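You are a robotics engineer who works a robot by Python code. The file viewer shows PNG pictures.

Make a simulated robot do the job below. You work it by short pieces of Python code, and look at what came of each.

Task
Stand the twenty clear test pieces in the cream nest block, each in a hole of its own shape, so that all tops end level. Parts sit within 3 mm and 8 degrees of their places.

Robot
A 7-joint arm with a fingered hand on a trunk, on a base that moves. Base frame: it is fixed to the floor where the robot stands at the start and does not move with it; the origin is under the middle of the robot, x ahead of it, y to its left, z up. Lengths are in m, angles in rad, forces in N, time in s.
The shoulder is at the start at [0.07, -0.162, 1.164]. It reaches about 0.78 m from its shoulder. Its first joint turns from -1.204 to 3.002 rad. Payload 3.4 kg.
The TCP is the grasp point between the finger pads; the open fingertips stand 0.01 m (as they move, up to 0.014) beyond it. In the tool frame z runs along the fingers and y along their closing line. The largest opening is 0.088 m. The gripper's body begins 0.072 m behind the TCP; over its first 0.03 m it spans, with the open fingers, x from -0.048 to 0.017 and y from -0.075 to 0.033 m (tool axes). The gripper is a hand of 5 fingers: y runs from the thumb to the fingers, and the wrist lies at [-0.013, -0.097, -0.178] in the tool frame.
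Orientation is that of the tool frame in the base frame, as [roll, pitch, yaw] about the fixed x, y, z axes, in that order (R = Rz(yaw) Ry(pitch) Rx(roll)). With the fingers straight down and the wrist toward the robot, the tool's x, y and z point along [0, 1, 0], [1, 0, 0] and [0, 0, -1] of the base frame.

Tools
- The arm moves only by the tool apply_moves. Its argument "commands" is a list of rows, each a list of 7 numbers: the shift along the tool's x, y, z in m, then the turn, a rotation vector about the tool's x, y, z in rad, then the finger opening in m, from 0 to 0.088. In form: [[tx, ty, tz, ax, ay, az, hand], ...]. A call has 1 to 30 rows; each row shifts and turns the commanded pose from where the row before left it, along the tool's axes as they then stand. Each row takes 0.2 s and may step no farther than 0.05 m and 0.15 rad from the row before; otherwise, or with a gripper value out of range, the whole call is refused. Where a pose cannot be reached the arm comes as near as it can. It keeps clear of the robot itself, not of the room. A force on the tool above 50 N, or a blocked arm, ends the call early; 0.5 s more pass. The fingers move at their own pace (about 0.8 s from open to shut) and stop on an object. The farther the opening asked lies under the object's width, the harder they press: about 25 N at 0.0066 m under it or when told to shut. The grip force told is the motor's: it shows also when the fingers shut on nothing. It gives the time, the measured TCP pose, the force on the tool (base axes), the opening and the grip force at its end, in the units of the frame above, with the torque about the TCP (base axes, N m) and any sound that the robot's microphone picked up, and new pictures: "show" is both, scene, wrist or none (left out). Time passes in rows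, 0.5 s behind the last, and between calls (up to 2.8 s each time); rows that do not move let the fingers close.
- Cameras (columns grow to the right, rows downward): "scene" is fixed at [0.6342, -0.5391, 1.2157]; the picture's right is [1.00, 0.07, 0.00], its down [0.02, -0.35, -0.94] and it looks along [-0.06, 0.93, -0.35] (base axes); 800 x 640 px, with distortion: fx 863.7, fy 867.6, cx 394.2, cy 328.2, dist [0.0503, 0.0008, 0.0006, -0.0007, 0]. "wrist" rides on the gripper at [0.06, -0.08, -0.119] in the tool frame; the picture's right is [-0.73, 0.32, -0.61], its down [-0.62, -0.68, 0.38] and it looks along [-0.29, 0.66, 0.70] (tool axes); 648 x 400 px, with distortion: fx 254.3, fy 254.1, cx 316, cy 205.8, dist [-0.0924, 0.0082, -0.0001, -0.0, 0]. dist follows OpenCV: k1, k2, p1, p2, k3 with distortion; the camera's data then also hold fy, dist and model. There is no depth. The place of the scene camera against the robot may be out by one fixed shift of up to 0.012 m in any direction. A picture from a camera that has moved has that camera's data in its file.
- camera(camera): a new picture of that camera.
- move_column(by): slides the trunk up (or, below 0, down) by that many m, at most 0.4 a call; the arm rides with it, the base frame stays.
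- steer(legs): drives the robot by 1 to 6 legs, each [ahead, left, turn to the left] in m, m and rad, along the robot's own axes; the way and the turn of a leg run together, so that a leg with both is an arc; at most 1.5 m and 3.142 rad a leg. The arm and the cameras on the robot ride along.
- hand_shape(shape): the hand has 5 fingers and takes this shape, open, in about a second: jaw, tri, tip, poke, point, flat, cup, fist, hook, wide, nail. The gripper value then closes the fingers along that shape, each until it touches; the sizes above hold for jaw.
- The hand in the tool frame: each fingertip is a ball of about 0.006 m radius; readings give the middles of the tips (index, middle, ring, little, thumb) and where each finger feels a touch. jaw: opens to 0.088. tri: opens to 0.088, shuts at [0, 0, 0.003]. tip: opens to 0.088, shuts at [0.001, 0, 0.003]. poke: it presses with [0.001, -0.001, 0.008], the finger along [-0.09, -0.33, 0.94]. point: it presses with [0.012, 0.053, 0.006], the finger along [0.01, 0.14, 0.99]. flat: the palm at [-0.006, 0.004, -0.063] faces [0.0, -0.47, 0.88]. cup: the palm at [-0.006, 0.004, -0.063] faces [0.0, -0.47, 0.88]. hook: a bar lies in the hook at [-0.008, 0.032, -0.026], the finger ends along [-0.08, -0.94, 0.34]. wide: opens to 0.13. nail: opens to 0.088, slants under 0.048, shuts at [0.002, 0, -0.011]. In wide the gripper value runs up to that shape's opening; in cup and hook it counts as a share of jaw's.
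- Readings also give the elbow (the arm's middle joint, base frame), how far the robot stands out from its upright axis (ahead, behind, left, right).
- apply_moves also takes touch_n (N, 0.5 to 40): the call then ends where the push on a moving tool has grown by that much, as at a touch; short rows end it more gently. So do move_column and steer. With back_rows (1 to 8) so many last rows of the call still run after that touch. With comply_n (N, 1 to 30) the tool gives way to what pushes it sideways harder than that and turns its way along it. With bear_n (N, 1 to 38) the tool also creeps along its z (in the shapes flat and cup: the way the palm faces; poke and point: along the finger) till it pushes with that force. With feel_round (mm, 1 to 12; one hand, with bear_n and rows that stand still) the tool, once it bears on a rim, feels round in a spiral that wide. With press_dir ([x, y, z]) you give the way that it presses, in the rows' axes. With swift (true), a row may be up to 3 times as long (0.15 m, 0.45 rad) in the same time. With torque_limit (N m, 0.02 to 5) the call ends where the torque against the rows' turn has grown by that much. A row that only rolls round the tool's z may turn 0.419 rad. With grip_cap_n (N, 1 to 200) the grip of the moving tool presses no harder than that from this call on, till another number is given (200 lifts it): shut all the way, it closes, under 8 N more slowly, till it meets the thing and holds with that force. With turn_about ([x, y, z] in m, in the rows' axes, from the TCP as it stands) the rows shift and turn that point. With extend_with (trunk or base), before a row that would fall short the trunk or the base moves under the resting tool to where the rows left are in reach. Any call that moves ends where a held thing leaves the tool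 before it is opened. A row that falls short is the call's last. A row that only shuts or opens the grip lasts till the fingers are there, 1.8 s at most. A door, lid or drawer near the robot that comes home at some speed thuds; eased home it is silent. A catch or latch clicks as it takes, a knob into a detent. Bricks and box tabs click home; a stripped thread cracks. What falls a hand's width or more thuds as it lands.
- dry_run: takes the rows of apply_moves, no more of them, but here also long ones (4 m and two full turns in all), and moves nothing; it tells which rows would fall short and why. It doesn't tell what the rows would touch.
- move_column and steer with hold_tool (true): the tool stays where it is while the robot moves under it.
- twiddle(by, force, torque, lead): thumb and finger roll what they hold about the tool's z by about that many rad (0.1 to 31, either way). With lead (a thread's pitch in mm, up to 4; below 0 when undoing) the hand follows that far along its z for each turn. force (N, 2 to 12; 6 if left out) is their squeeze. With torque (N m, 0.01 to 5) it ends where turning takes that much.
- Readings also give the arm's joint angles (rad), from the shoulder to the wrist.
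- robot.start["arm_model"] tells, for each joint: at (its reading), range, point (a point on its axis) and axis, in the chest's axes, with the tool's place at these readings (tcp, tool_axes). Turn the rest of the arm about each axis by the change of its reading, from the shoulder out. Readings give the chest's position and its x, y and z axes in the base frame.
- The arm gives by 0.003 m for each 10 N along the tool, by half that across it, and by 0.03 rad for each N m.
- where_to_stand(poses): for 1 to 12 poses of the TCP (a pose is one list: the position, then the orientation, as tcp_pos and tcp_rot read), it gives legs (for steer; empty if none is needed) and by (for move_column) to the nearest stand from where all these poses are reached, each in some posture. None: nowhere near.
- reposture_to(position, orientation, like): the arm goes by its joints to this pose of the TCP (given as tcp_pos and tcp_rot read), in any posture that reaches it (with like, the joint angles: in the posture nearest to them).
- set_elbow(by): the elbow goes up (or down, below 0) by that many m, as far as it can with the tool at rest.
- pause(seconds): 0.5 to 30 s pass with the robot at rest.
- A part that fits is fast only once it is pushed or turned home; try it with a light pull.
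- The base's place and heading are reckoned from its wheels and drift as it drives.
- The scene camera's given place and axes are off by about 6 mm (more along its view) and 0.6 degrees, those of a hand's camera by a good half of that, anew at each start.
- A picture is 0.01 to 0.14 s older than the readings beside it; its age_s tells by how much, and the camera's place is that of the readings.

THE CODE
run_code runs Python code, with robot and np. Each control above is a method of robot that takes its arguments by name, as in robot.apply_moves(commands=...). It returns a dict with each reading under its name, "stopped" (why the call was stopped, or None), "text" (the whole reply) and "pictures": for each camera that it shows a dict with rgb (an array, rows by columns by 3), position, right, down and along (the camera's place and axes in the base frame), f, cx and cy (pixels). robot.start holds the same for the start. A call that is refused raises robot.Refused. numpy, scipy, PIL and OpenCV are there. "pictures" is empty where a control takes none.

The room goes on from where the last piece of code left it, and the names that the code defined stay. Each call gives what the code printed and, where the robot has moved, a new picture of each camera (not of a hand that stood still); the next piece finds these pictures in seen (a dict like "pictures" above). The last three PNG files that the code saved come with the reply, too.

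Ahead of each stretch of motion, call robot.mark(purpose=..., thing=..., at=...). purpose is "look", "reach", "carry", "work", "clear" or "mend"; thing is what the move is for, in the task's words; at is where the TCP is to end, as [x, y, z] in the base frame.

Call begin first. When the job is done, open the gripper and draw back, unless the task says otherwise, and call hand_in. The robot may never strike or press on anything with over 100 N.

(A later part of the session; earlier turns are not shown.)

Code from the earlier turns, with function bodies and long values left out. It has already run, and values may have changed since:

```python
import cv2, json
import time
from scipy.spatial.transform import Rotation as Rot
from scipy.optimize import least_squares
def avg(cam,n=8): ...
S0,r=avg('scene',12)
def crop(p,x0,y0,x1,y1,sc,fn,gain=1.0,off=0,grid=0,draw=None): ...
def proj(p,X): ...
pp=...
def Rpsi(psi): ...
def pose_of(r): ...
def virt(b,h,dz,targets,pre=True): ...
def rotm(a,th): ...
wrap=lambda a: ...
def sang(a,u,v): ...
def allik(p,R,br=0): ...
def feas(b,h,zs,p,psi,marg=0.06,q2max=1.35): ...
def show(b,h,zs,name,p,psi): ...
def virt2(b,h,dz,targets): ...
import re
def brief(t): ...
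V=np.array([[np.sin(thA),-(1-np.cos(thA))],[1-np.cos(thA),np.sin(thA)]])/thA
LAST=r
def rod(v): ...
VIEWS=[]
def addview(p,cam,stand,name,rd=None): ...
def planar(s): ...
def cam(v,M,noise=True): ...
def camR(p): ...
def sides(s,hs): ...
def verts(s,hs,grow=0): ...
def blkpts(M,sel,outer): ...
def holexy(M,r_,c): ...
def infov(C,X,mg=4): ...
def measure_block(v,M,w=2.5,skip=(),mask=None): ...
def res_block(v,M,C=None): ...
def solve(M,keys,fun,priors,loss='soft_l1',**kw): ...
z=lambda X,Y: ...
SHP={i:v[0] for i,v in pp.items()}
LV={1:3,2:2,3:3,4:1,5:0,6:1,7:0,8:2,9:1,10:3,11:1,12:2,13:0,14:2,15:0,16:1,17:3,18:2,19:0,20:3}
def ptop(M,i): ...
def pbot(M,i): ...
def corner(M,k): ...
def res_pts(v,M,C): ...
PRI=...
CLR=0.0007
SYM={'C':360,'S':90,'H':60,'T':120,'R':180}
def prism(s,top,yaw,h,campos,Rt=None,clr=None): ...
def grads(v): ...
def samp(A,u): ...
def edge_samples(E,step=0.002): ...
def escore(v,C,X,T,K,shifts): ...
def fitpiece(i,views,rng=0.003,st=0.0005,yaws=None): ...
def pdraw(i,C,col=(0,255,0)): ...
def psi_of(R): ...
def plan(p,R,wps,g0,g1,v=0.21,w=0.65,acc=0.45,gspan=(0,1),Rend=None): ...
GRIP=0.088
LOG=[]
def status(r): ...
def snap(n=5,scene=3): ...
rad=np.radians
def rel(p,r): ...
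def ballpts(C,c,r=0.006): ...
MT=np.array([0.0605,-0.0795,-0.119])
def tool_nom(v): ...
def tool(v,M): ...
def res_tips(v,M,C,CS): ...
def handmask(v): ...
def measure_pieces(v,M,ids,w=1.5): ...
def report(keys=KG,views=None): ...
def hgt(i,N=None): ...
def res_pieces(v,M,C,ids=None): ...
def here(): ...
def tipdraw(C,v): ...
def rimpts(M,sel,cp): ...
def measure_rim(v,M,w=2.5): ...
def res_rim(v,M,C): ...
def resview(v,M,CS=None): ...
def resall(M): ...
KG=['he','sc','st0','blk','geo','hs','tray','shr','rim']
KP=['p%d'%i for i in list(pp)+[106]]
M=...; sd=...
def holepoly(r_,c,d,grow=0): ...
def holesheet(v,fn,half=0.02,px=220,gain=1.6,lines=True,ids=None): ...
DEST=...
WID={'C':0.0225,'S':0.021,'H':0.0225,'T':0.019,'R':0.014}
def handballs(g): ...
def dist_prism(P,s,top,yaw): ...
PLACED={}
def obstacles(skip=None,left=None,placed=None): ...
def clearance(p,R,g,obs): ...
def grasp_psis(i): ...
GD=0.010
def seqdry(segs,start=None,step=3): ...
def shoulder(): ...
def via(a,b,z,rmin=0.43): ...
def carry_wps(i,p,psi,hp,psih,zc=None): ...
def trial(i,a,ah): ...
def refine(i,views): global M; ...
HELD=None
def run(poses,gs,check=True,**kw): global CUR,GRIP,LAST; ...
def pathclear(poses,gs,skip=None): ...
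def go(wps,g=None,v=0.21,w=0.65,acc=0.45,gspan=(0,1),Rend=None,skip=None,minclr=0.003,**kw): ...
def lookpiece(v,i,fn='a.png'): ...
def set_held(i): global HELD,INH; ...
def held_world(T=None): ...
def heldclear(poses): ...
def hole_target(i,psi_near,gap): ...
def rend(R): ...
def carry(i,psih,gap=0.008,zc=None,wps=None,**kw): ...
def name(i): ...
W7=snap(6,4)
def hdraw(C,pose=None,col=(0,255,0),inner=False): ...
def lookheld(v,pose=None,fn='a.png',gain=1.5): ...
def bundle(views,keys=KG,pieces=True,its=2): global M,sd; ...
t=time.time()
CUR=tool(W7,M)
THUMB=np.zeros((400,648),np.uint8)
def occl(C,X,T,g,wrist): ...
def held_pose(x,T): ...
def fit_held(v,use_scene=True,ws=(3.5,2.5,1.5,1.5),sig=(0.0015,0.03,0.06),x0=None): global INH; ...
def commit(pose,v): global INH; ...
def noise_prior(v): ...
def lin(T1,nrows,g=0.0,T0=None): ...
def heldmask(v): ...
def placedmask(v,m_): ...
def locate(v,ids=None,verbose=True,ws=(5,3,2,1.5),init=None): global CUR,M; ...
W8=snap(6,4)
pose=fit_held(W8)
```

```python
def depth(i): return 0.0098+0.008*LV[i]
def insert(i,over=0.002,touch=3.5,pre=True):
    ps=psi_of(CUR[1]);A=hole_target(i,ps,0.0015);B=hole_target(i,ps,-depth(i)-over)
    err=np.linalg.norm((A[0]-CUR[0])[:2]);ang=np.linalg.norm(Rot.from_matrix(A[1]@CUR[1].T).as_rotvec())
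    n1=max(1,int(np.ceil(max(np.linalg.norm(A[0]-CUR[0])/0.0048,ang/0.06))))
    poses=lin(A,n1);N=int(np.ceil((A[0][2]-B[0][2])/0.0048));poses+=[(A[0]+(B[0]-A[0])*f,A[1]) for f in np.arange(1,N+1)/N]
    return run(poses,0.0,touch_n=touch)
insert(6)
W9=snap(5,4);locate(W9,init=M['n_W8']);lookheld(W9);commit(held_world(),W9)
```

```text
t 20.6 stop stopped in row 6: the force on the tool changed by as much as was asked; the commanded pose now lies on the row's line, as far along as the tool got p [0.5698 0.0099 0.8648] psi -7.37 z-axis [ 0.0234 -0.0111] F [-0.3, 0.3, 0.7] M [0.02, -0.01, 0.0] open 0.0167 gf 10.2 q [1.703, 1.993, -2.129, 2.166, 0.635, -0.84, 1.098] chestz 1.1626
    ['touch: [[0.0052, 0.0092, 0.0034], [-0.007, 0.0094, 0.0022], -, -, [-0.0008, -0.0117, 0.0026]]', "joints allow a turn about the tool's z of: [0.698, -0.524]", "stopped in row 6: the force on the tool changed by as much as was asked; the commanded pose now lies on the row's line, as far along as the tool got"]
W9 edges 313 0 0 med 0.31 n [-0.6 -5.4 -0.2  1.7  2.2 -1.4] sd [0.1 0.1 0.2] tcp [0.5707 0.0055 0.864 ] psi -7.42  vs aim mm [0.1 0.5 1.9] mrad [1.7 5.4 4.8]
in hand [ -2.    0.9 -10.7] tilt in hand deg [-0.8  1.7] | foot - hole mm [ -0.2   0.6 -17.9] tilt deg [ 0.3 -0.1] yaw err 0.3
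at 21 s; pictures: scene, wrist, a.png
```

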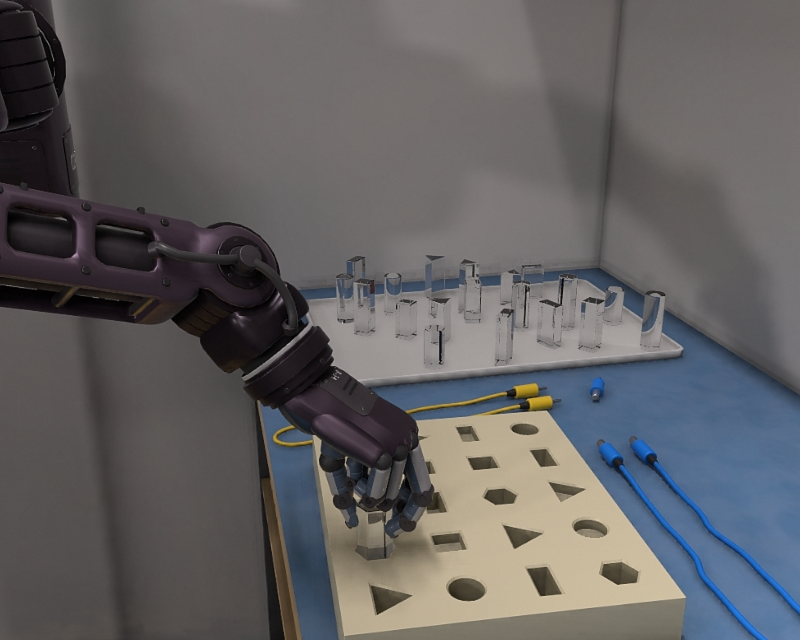

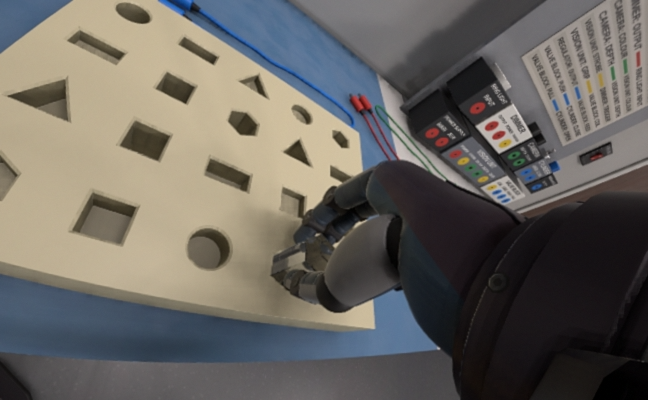

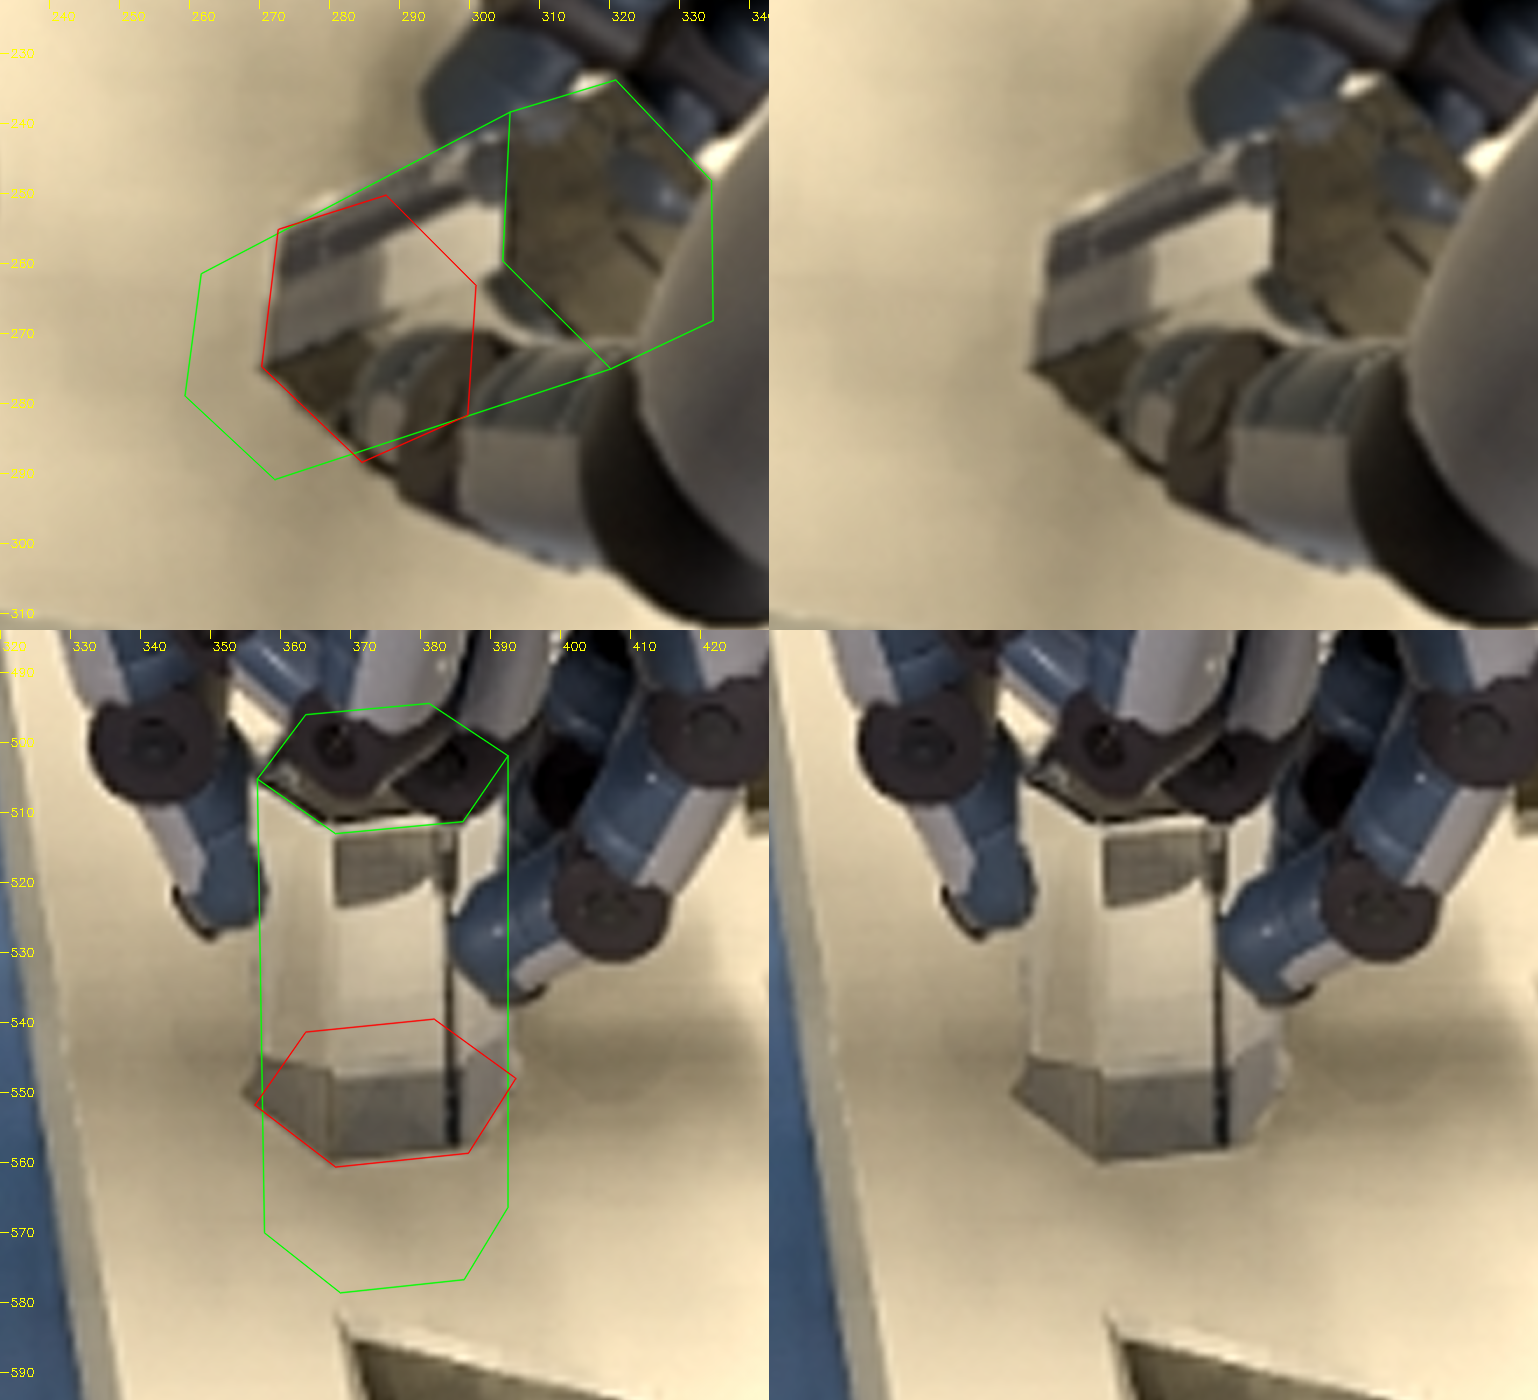

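```python
def handballs(g):
    g=g*1e3;d=(g-44)/2
    ch=[[(0,-(g/2+7),3,6.3),(0,-34-.76*d,-14,8),(0,-37-.35*d,-45,10)],
        [(-7.4,g/2+6.3,3,6),(-8,41+d,-8-.37*d,6.3),(-9,49+.74*d,-33-.4*d,6.8)],
        [(7.2,g/2+5,3.4,6),(8,33+d,-9-.3*d,6.3),(9,41+.74*d,-35,7)],
        [(-21,-5,-46,6),(-21,-1,-31,6.5),(-22,21,-31,6.5)],[(-31,-7,-52,6),(-31,-3,-37,6.5),(-33,19,-37,6.5)]]
    return np.vstack([np.linspace(c[k],c[k+1],6) for c in map(np.array,ch) for k in range(2)])*1e-3
REL={'C':0.029,'S':0.028,'H':0.029,'T':0.027,'R':0.021}
def release():
    global HELD
    i=HELD;p,R=CUR;g=REL[SHP[i]];up=[(p+[0,0,dz],R) for dz in (0.004,0.016,0.028)]
    robot.mark(purpose='clear',thing=name(i),at=[float(x) for x in up[-1][0]])
    print('clearance at release',clearance(p,R,g,obstacles(i)))
    run([(p,R)]+up,[g]*4);PLACED[i]=True;HELD=None
def reach_wps(p,psi,q,psiq):
    ztop=max([ptop(M,j)[2] for j in pp if j not in PLACED]+[M['blk'][3]+0.038])+0.028
    near=max([ptop(M,j)[2] for j in pp if j not in PLACED and np.linalg.norm(ptop(M,j)[:2]-q[:2])<0.17])+0.028
    return [(np.r_[p[:2],p[2]+0.018],psi),(via(p,q,max(ztop,0.91)),(psi+psiq)/2),(np.r_[q[:2],max(near,q[2]+0.015)],psiq),(q,psiq)]
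def hole_psis(i):
    th=np.degrees(M['blk'][2]);return {'C':[-45,-20,5,30,55],'S':[th-90,th,th+90],'H':[th-90,th-30,th+30,th+90],'T':[th-120,th,th+120],'R':[th]}[SHP[i]]
def options(i,psis=None,hps=None,minc=0.004,show=True):
    p=ptop(M,i)-[0,0,GD];h=np.r_[holexy(M,*DEST[i]),M['blk'][3]+0.038-GD];res=[]
    for a in psis or grasp_psis(i):
        if a>175 or a<-80: continue
        c,j=clearance(p,Rpsi(rad(a)),WID[SHP[i]]+0.014,obstacles(i))
        if c<minc: continue
        first=[reach_wps(CUR[0],psi_of(CUR[1]),p+[0,0,0.03],rad(a)),[(p,rad(a))]];t=seqdry(first)
        if t!='ok': print(i,'psi %.0f'%a,'c%.0f'%(c*1e3),'reach:',re.sub(r'would fall short: row [\d, ]*|\(1 is at the shoulder\)|; with ext.*? at','',t));continue
        for ah in hps or hole_psis(i):
            t=seqdry(first+[carry_wps(i,p,rad(a),h+[0,0,depth(i)+0.008],rad(ah)),[(h,rad(ah))]]);c2,j2=clearance(h,Rpsi(rad(ah)),REL[SHP[i]],obstacles(i))
            print(i,'psi %.0f -> %.0f'%(a,ah),'c%.0f/%.0f'%(min(99,c*1e3),min(99,c2*1e3)),re.sub(r'would fall short: row [\d, ]*|\(1 is at the shoulder\)|; with ext.*? at','',t)[:110])
release()
S_,_=avg('scene',3);C=cam(S0,M);crop(S_,310,430,460,600,6,'a.png',1.3,0,10,[(proj(C,holepoly(3,0,-0.038,-CLR)),(0,255,0),True)])
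options(7);options(9);options(12)
```

```text
clearance at release (1, None)
t 22.5 stop None p [0.5704 0.0101 0.894 ] psi -7.37 z-axis [ 0.0234 -0.0111] F [0.1, 0.2, -0.1] M [0.01, -0.02, -0.01] open 0.0304 gf 0.1 q [1.667, 2.021, -1.997, 2.21, 0.742, -0.902, 1.026] chestz 1.1626
    ["joints allow a turn about the tool's z of: [0.698, -0.524]"]
7 psi -70 -> -77 c31/99 (row 9: joint 3, 6 at its end ; short by 0.036 m and 0.017 rad; another posture of the arm reaches the last po
7 psi -70 -> -17 c31/99 (row 10: joint 3, 6 at its end ; short by 0.08 m and 0.157 rad; the last pose is in reach with the trunk moved
7 psi -70 -> 43 c31/99 ok
7 psi -70 -> 103 c31/99 ok
7 psi -10 -> -77 c29/99 (row 10: joint 3, 6 at its end ; short by 0.091 m and 0.244 rad; another posture of the arm reaches the last p
7 psi -10 -> -17 c29/99 (row 10: joint 3, 4, 6 at its end ; short by 0.036 m and 0.035 rad; the last pose is in reach with the trunk m
7 psi -10 -> 43 c29/99 ok
7 psi -10 -> 103 c29/99 ok
7 psi 50 -> -77 c25/99 (row 12: joint 3, 6 at its end ; short by 0.037 m and 0.192 rad; another posture of the arm reaches the last p
7 psi 50 -> -17 c25/99 (row 10: joint 4, 6 at its end ; short by 0.019 m and 0.052 rad; another posture of the arm reaches the last p
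7 psi 50 -> 43 c25/99 ok
7 psi 50 -> 103 c25/99 ok
7 psi 110 -> -77 c20/99 (row 15: joint 3, 6 at its end ; short by 0.013 m and 0.087 rad; another posture of the arm reaches the last p
7 psi 110 -> -17 c20/99 (row 14: joint 4, 6 at its end ; short by 0.035 m and 0.14 rad; another posture of the arm reaches the last po
7 psi 110 -> 43 c20/99 ok
7 psi 110 -> 103 c20/99 ok
7 psi 170 -> -77 c31/99 (row 21: joint 3, 6 at its end ; short by 0.034 m and 0.349 rad; another posture of the arm reaches the last p
7 psi 170 -> -17 c31/99 (row 19: joint 4 at its end ; short by 0.007 m and 0.052 rad; the last pose is in reach with the trunk moved b
7 psi 170 -> 43 c31/99 ok
7 psi 170 -> 103 c31/99 ok
9 psi -76 c20 reach: (row 5: joint 3, 6 at its end ; short by 0.04 m and 0.087 rad; no clear posture reaches the last pose from here; it does  at [0.61  0.516 0.877] psi -76
9 psi 44 -> -107 c23/99 (row 13: joint 3, 6 at its end ; short by 0.042 m and 0.279 rad; another posture of the arm reaches the last p
9 psi 44 -> 13 c23/99 ok
9 psi 44 -> 133 c23/99 ok
12 psi -18 -> 13 c46/99 ok
12 psi 162 c43 reach: (row 7: joint 5, 6 at its end ; short by 0.006 m and 0.035 rad; no clear posture reaches the last pose from here;  at [0.693 0.383 0.902] psi 139
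at 23 s; pictures: scene, wrist, a.png
```

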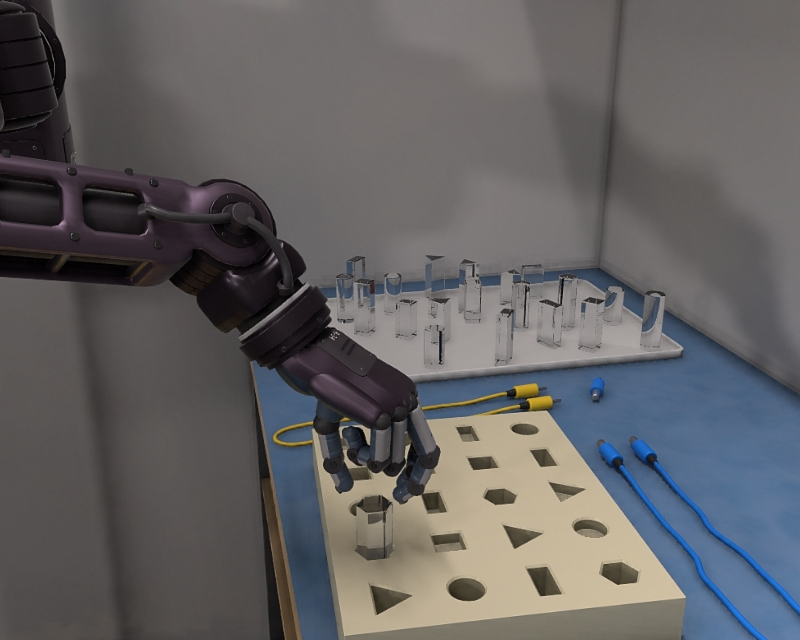

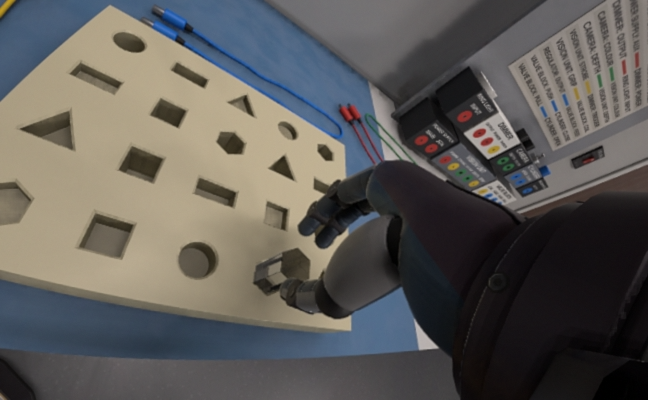

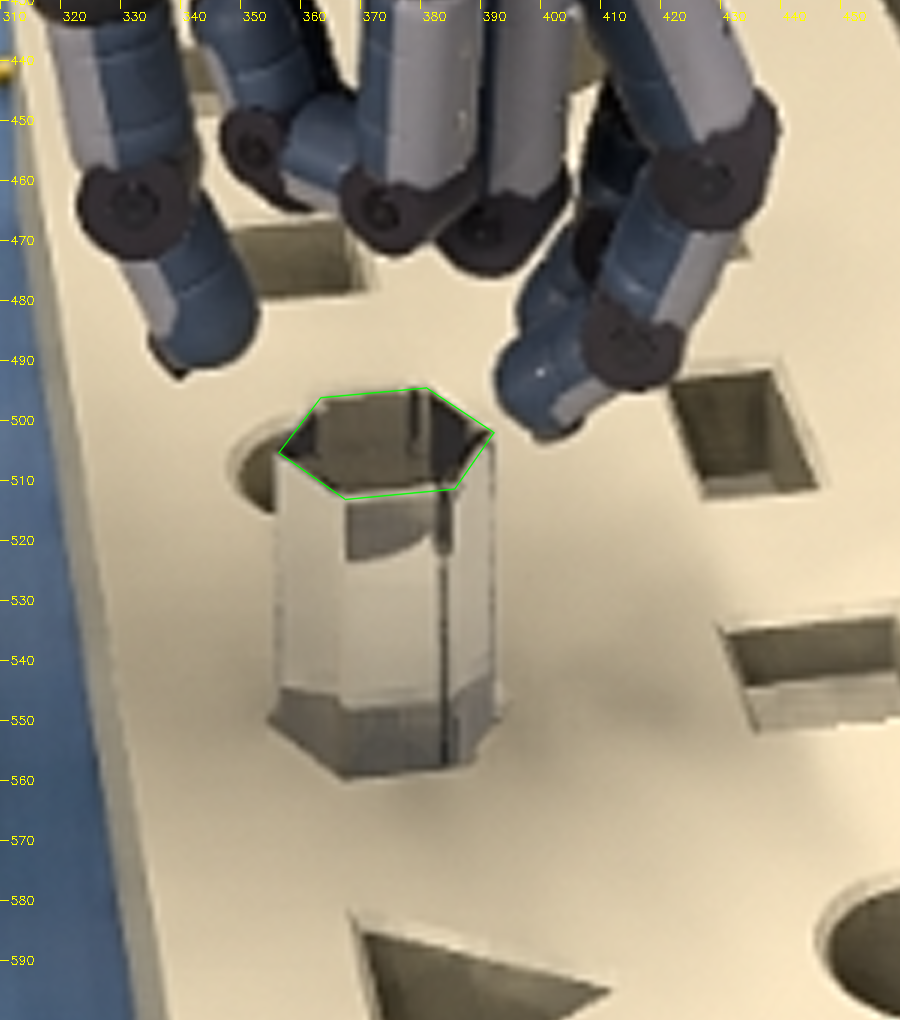

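```python
OFF=np.array([-0.0029,-0.007,0.001]);OLOG=[(np.array([0.596,0.487,0.87]),np.zeros(3)),(np.array([0.57,0.005,0.885]),OFF.copy())];NLOG=[(np.array([0.596,0.487,0.87]),M['n_W4']-PRI['n_W4'][0]),(np.array([0.57,0.005,0.885]),M['n_W8']-PRI['n_W8'][0])]
def near(L,p):
    w=np.array([1/(np.linalg.norm(a[:2]-p[:2])**2+0.03**2)**2*0.9**(len(L)-k) for k,(a,b) in enumerate(L)]);return (w[:,None]*np.array([b for a,b in L])).sum(0)/w.sum()
def comp(p): return -(near(OLOG,p)-OFF)
def look(n=5,ns=3,ws=(5,3,2,1.5),ids=None):
    global OFF
    exp=CUR;v=snap(n,ns);locate(v,ids=ids,ws=ws,init=noise_prior(v)[0]+near(NLOG,exp[0]))
    if not LAST['stopped']: OFF=OFF+CUR[0]-exp[0];OLOG.append((CUR[0].copy(),OFF.copy()))
    NLOG.append((CUR[0].copy(),M['n_'+v['name']]-PRI['n_'+v['name']][0]));return v
def grasp_pose(i,psi):
    s=SHP[i];a=psi if s=='C' else min((rad(x) for x in grasp_psis(i)),key=lambda x:abs(wrap(x-psi)));a=psi+wrap(a-psi);R=Rpsi(a)
    return ptop(M,i)-[0,0,GD]+R[:,1]*({'T':0.001}.get(s,0)+0.0003),R
def approach(i,psi,wps=None):
    global V
    p,R=grasp_pose(i,rad(psi));robot.mark(purpose='reach',thing=name(i),at=[float(x) for x in p]);a=rad(psi)+wrap(psi_of(R)-rad(psi))
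    q=p+[0,0,0.03]+comp(p)
    go(wps or reach_wps(CUR[0],psi_of(CUR[1]),q,a),g=WID[SHP[i]]+0.016,gspan=(0.3,0.9))
    V=look();refine(i,[V,S0] if i in S0['pe'] else [V]);lookpiece(V,i)
approach(7,50.5)
```

```text
rows 14 clearance 12.6 mm 7
t 26.6 stop None p [0.6001 0.4316 0.8689] psi 49.63 z-axis [ 0.0041 -0.0014] F [0.2, 0.4, 0.2] M [0.01, 0.02, 0.01] open 0.0381 gf 0.1 q [1.517, 0.787, -1.93, 1.97, 0.764, -0.822, 1.089] chestz 1.1643
    ["joints allow a turn about the tool's z of: [2.443, -0.349]"]
W10 edges 0 66 716 med 0.57 n [-0.2 -0.2 -0.9  0.8 -0.1  0.2] sd [0.1 0.2 0.1] tcp [0.6013 0.4335 0.868 ] psi 49.74  vs aim mm [ 0.9  3.5 -1.5] mrad [ 0.1 -4.5 -0.9]
piece 7 [0.6033 0.4363] yaw 21.3 change [ 0.2 -0.4  1.5] sd [0.1 0.1 1.3]
at 27 s; pictures: scene, wrist, a.png
```

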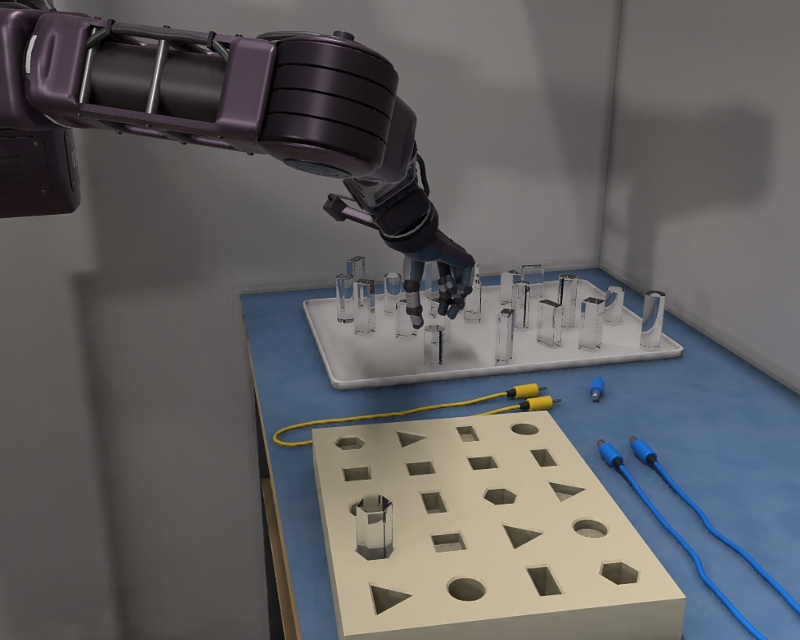

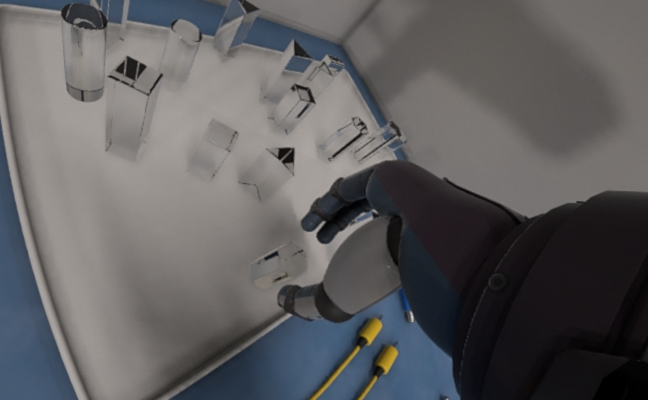

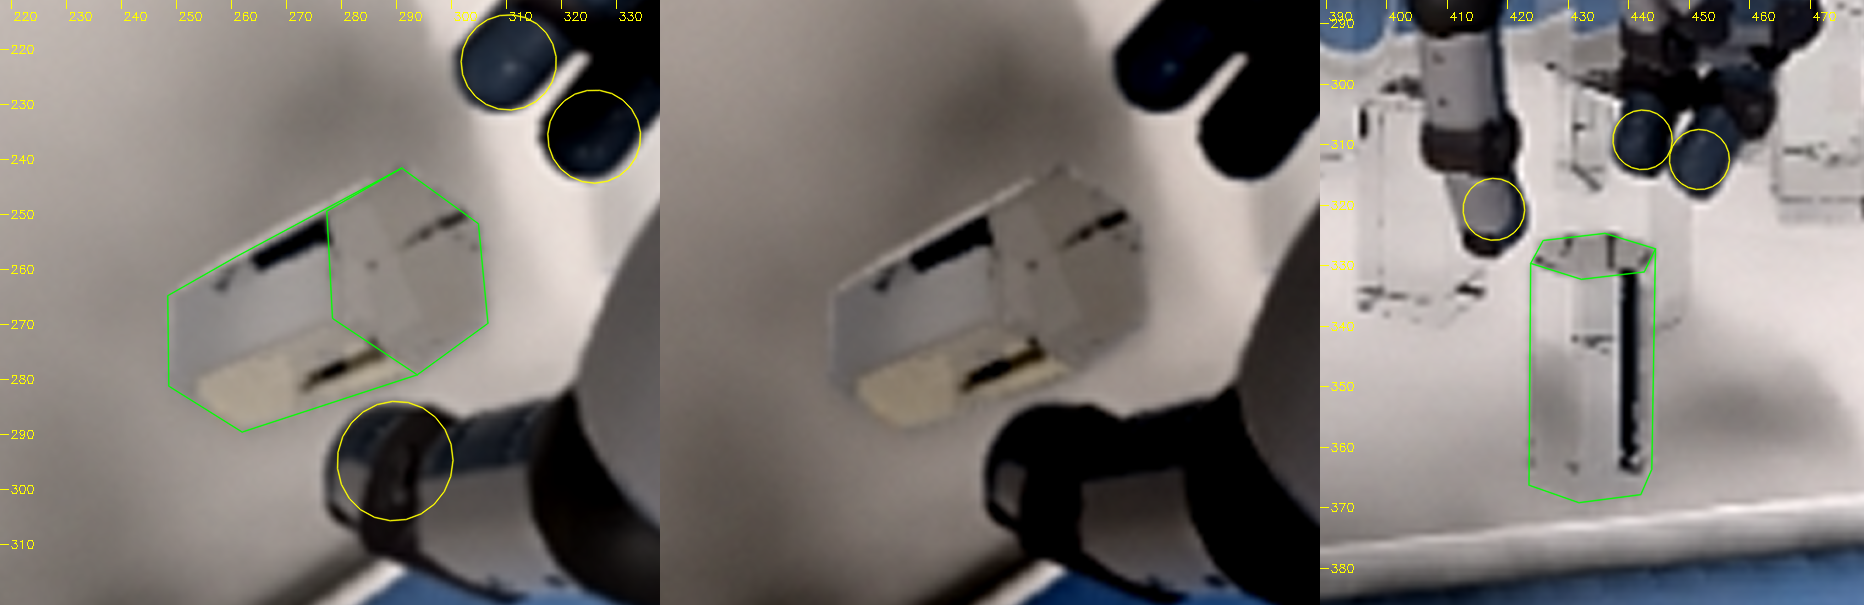

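```python
PRE={'H':5,'S':5,'R':5,'T':0,'C':0};PXY={'H':(0.001,0),'S':(0.0007,0),'R':(0.0007,0),'T':(0.0005,0.001),'C':(0.0007,0)}
def grasp_pose(i,psi):
    s=SHP[i];a=psi if s=='C' else min((rad(x+PRE[s]) for x in grasp_psis(i)),key=lambda x:abs(wrap(x-psi)));a=psi+wrap(a-psi);R=Rpsi(a)
    return ptop(M,i)-[0,0,GD-0.0005]+R[:,:2]@PXY[s],R
def grasp(i,cap=10):
    T=grasp_pose(i,psi_of(CUR[1]));A=(T[0]+[0,0,0.012],T[1]);poses=lin(A,2)+[(T[0]+[0,0,0.003],T[1]),T,T];g=GRIP
    c=pathclear(poses,g,i);c2=min(clearance(p,R,g,[(i,SHP[i],ptop(M,i),M['p%d'%i][2])])[0] for p,R in poses);print('clear',c,'own %.1f'%(c2*1e3))
    if c[0]<0.002 or c2<0.001: raise RuntimeError('too close')
    r=run(poses+[T],[g]*4+[g-0.005,0.0],grip_cap_n=cap);set_held(i)
    if not 0.004<r['opening']<WID[SHP[i]]+0.004: raise RuntimeError('grip?')
def carry(i,psih,gap=0.009,zc=None,wps=None,**kw):
    global V,POSE
    hp,R=hole_target(i,rad(psih),gap);ph=rad(psih)+wrap(psi_of(R)-rad(psih))
    robot.mark(purpose='carry',thing=name(i),at=[float(x) for x in hole_target(i,rad(psih),-depth(i))[0]])
    hp=hp+comp(hp);wps=wps or carry_wps(i,CUR[0],psi_of(CUR[1]),hp,ph,zc)
    poses,gs=plan(*CUR,wps,0,0,Rend=rend(R));c=pathclear(poses,WID[SHP[i]],i);c2=heldclear(poses);print('rows',len(poses),'clear hand %.1f piece %.1f'%(c[0]*1e3,c2[0]*1e3),c[1],c2[1])
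    if min(c[0],c2[0])<0.003: raise RuntimeError('too close')
    run(poses,gs,**kw);V=look(6,4);POSE=fit_held(V);lookheld(V,POSE);commit(POSE,V)
grasp(7);carry(7,48)
```

```text
clear (np.float64(0.022865680849700684), 9) own 6.5
t 29.7 stop None p [0.6    0.4356 0.8409] psi 56.28 z-axis [-0.002   0.0006] F [0.1, -0.2, 2.2] M [0.03, -0.02, -0.02] open 0.0165 gf 8.0 q [1.482, 0.759, -1.986, 1.883, 0.766, -0.672, 0.979] chestz 1.1669
    ['mean force: [-0.11, -0.06, 0.35]', 'touch: [[0.0038, 0.0096, 0.0026], [-0.0057, 0.012, 0.0048], -, -, [-0.0001, -0.0114, 0.0021]]', "joints allow a turn about the tool's z of: [2.443, -0.349]"]
rows 13 clear hand 32.3 piece 62.3 9 12
t 33.5 stop None p [0.5306 0.1701 0.8843] psi 48.43 z-axis [-0.0055  0.0028] F [1.2, -1.2, -0.6] M [-0.01, 0.02, 0.01] open 0.0159 gf 10.0 q [1.789, 1.815, -2.178, 2.325, 1.147, -0.686, 0.183] chestz 1.1635
    ['touch: [[0.0043, 0.0085, 0.0026], [-0.0073, 0.0125, 0.0032], -, -, [-0.0014, -0.0099, 0.0017]]', "joints allow a turn about the tool's z of: [0.524, -2.443]"]
W11 edges 75 24 495 med 0.46 n [-2.1 -3.4 -1.1  1.1 -1.6 -3.2] sd [0.2 0.2 0.3] tcp [0.5301 0.1674 0.8827] psi 48.30  vs aim mm [-2.2 -2.2 -0.2] mrad [3.1 4.6 0. ]
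held: shift mm [ 2.5 -1.4  0.6] turn deg [ 0.5  0.3 -5.2] sd [0.1 0.1 0.1] [0.2 0.2 0.5] n [89, 148] med res 0.36
in hand [ -3.9   0.5 -10.1] tilt in hand deg [-0.6 -0.2] | foot - hole mm [ 0.6 -0.4  8.1] tilt deg [ 0.5 -0.7] yaw err -5.2
at 34 s; pictures: scene, wrist, a.png
```

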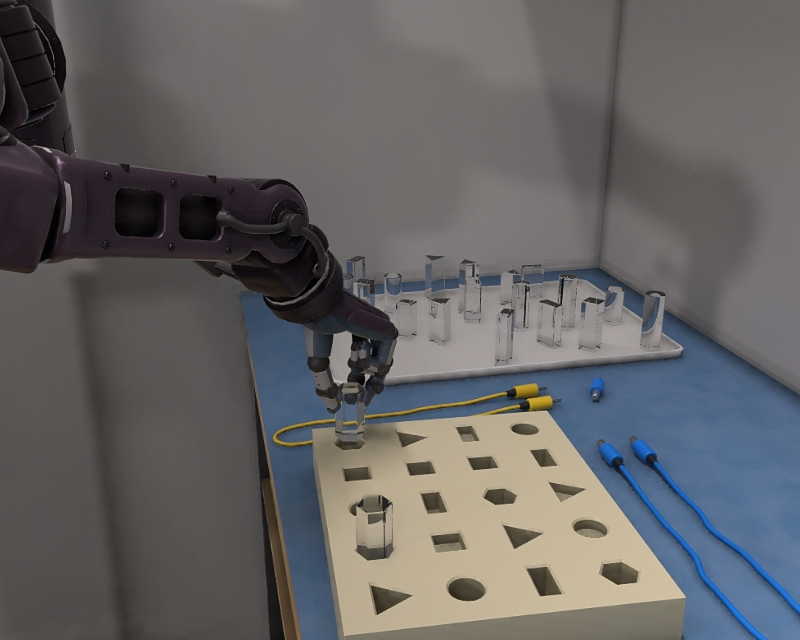

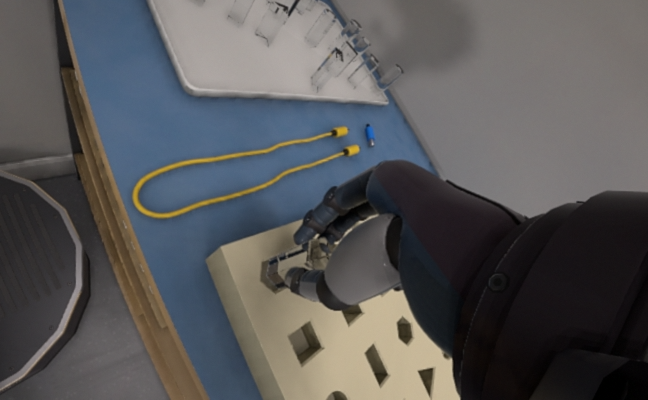

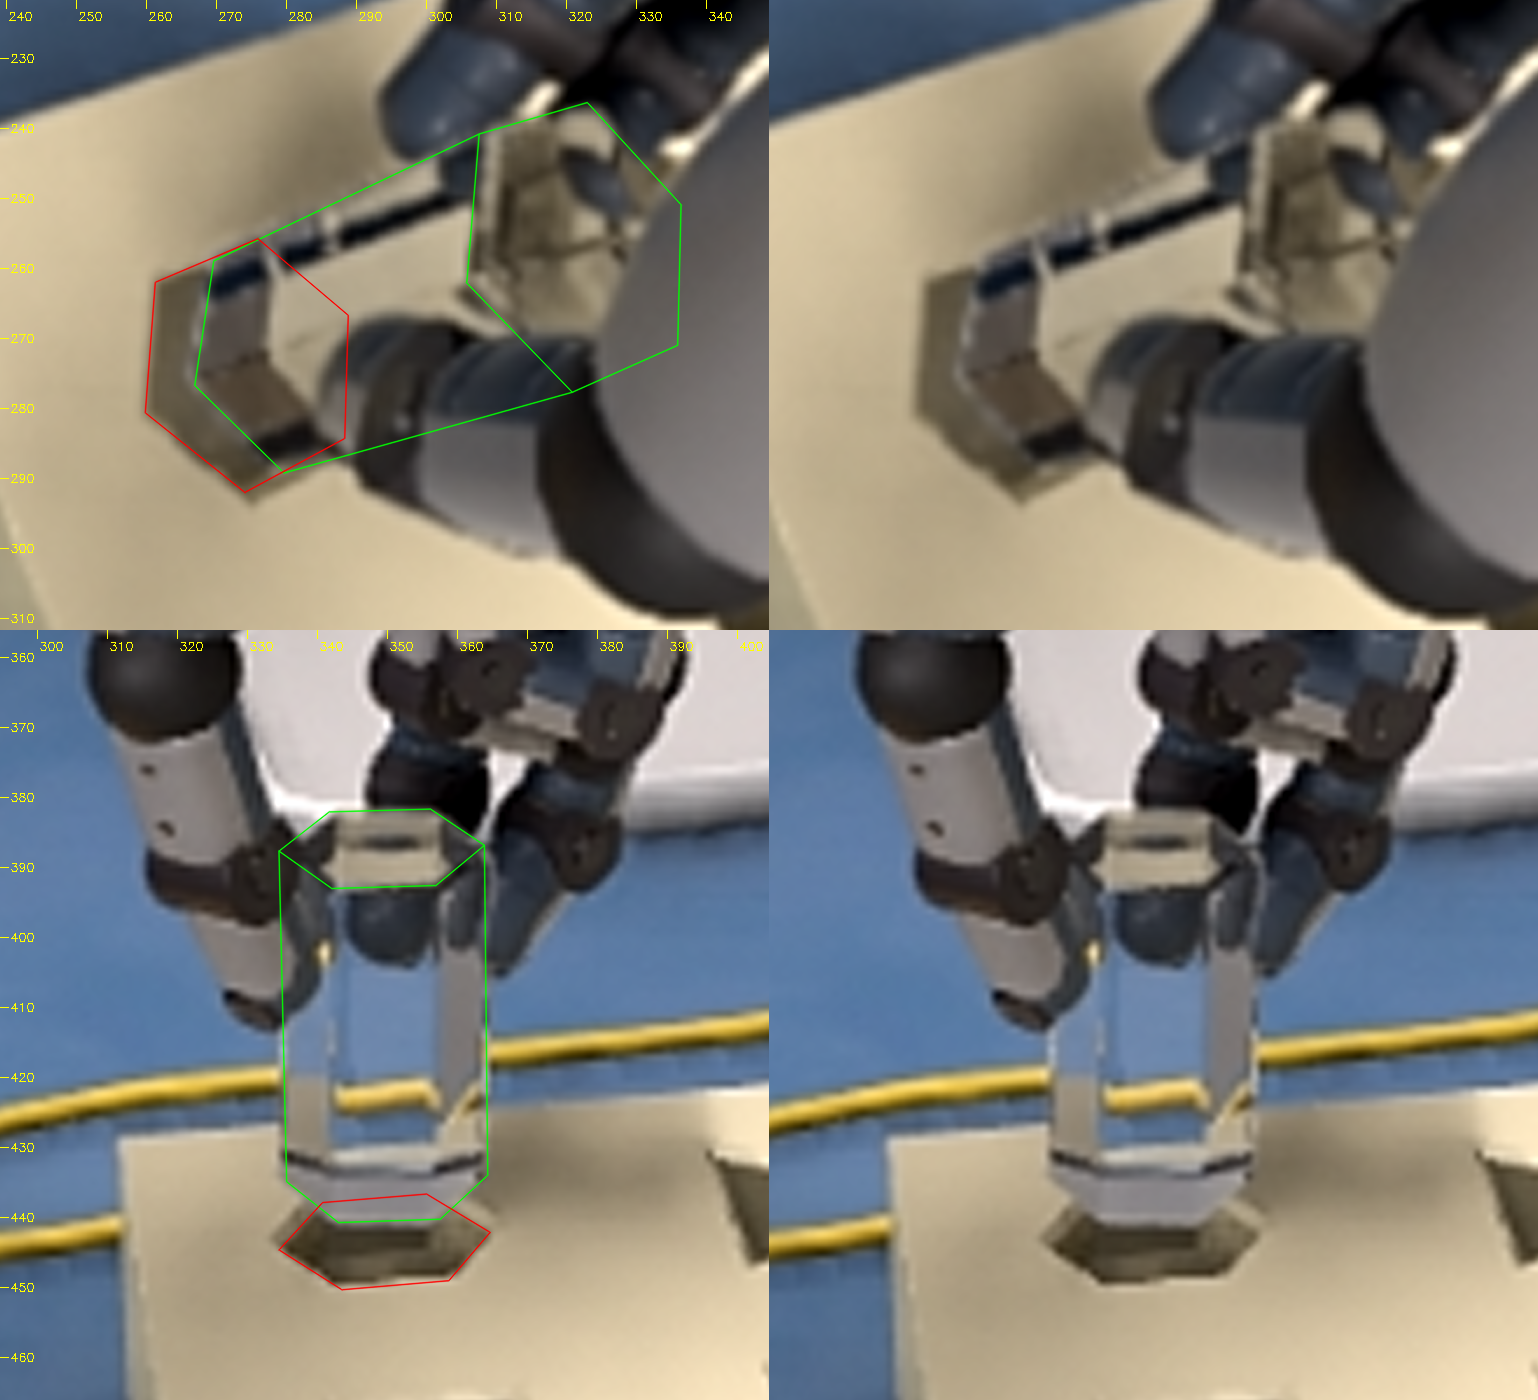

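```python
def seat(i,**kw):
    global V
    insert(i,**kw);V=look(4,3);top,Q=held_world();dz=top[2]-M['blk'][3]
    print('top over block %.1f mm'%(dz*1e3));return abs(dz-0.038)<0.0016
ok=seat(7)
if ok:
    release();options(9,hps=[13.3]);options(5);options(3)
else: lookheld(V)
```

```text
t 35.4 stop stopped in row 5: the force on the tool changed by as much as was asked; the commanded pose now lies on the row's line, as far along as the tool got p [0.5302 0.1698 0.868 ] psi 53.41 z-axis [ 0.0069 -0.0108] F [-0.5, 0.5, 1.6] M [-0.01, 0.01, -0.05] open 0.016 gf 10.0 q [1.698, 1.765, -2.182, 2.278, 1.148, -0.588, 0.096] chestz 1.1649
    ['touch: [[0.0039, 0.0092, 0.0031], [-0.0071, 0.0121, 0.0028], -, -, [-0.0007, -0.0105, 0.0026]]', "joints allow a turn about the tool's z of: [0.873, -2.793]", "stopped in row 5: the force on the tool changed by as much as was asked; the commanded pose now lies on the row's line, as far along as the tool got"]
W12 edges 60 12 513 med 0.52 n [-2.3 -3.4 -1.   1.3  1.  -2.2] sd [0.2 0.2 0.3] tcp [0.5299 0.1682 0.8653] psi 53.21  vs aim mm [0.9 0.2 2.6] mrad [-1.2 -1.3 -4.9]
top over block 38.5 mm
clearance at release (1, None)
t 37.3 stop None p [0.5299 0.1707 0.8952] psi 53.41 z-axis [ 0.0069 -0.0108] F [0.4, -0.8, -0.3] M [-0.01, 0.04, 0.04] open 0.0296 gf 0.1 q [1.71, 1.805, -2.073, 2.318, 1.251, -0.689, 0.044] chestz 1.1649
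    ["joints allow a turn about the tool's z of: [0.524, -2.269]"]
9 psi -76 c20 reach: (row 7: joint 3, 6 at its end ; short by 0.029 m and 0.14 rad; no clear posture reaches the last pose from here; it does  at [0.61  0.516 0.877] psi -76
9 psi 44 -> 13 c23/8 ok
5 psi 67 -> -77 c11/23 (row 13: joint 3, 6 at its end ; short by 0.076 m and 0.349 rad; another posture of the arm reaches the last p
5 psi 67 -> 13 c11/7 ok
5 psi 67 -> 103 c11/34 ok
3 psi -21 -> -77 c17/43 (row 10: joint 3, 6 at its end ; short by 0.032 m and 0.07 rad; another posture of the arm reaches the last po
3 psi -21 -> 13 c17/41 ok
3 psi -21 -> 103 c17/37 ok
3 psi 69 -> -77 c20/43 (row 13: joint 3, 6 at its end ; short by 0.06 m and 0.314 rad; another posture of the arm reaches the last po
3 psi 69 -> 13 c20/41 ok
3 psi 69 -> 103 c20/37 ok
3 psi 159 -> -77 c9/43 (row 17: joint 3, 6 at its end ; short by 0.009 m and 0.07 rad; another posture of the arm reaches the last po
3 psi 159 -> 13 c9/41 ok
3 psi 159 -> 103 c9/37 ok
at 37 s; pictures: scene, wrist
```

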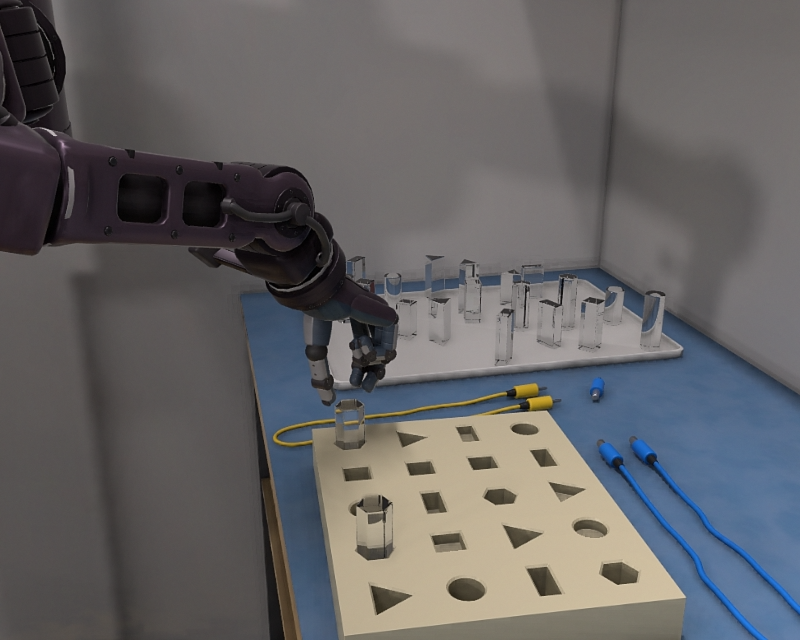

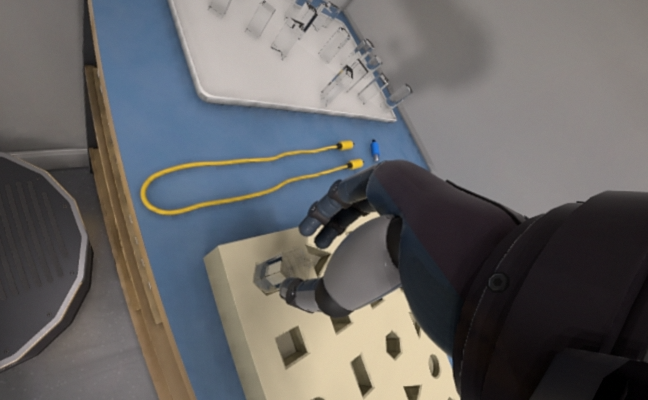

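```python
approach(9,44)
```

```text
rows 12 clearance 11.4 mm 9
t 40.7 stop None p [0.6035 0.5177 0.8767] psi 44.36 z-axis [ 0.0024 -0.0033] F [-0.4, 0.0, -0.4] M [0.05, 0.02, -0.02] open 0.034 gf 0.1 q [1.513, 0.51, -1.88, 1.777, 0.805, -0.939, 1.227] chestz 1.1657
    ["joints allow a turn about the tool's z of: [1.92, -0.524]"]
W13 edges 0 54 606 med 0.52 n [-0.4  1.3 -1.3 -0.4  0.  -0.9] sd [0.1 0.1 0.1] tcp [0.6051 0.5184 0.876 ] psi 44.21  vs aim mm [-1.4  6.5 -0.4] mrad [-3.8 -3.3  2.7]
piece 9 [0.6102 0.5164] yaw 43.7 change [-0.1  0.1 -0.3] sd [0.1 0.1 0.6]
at 41 s; pictures: scene, wrist, a.png
```

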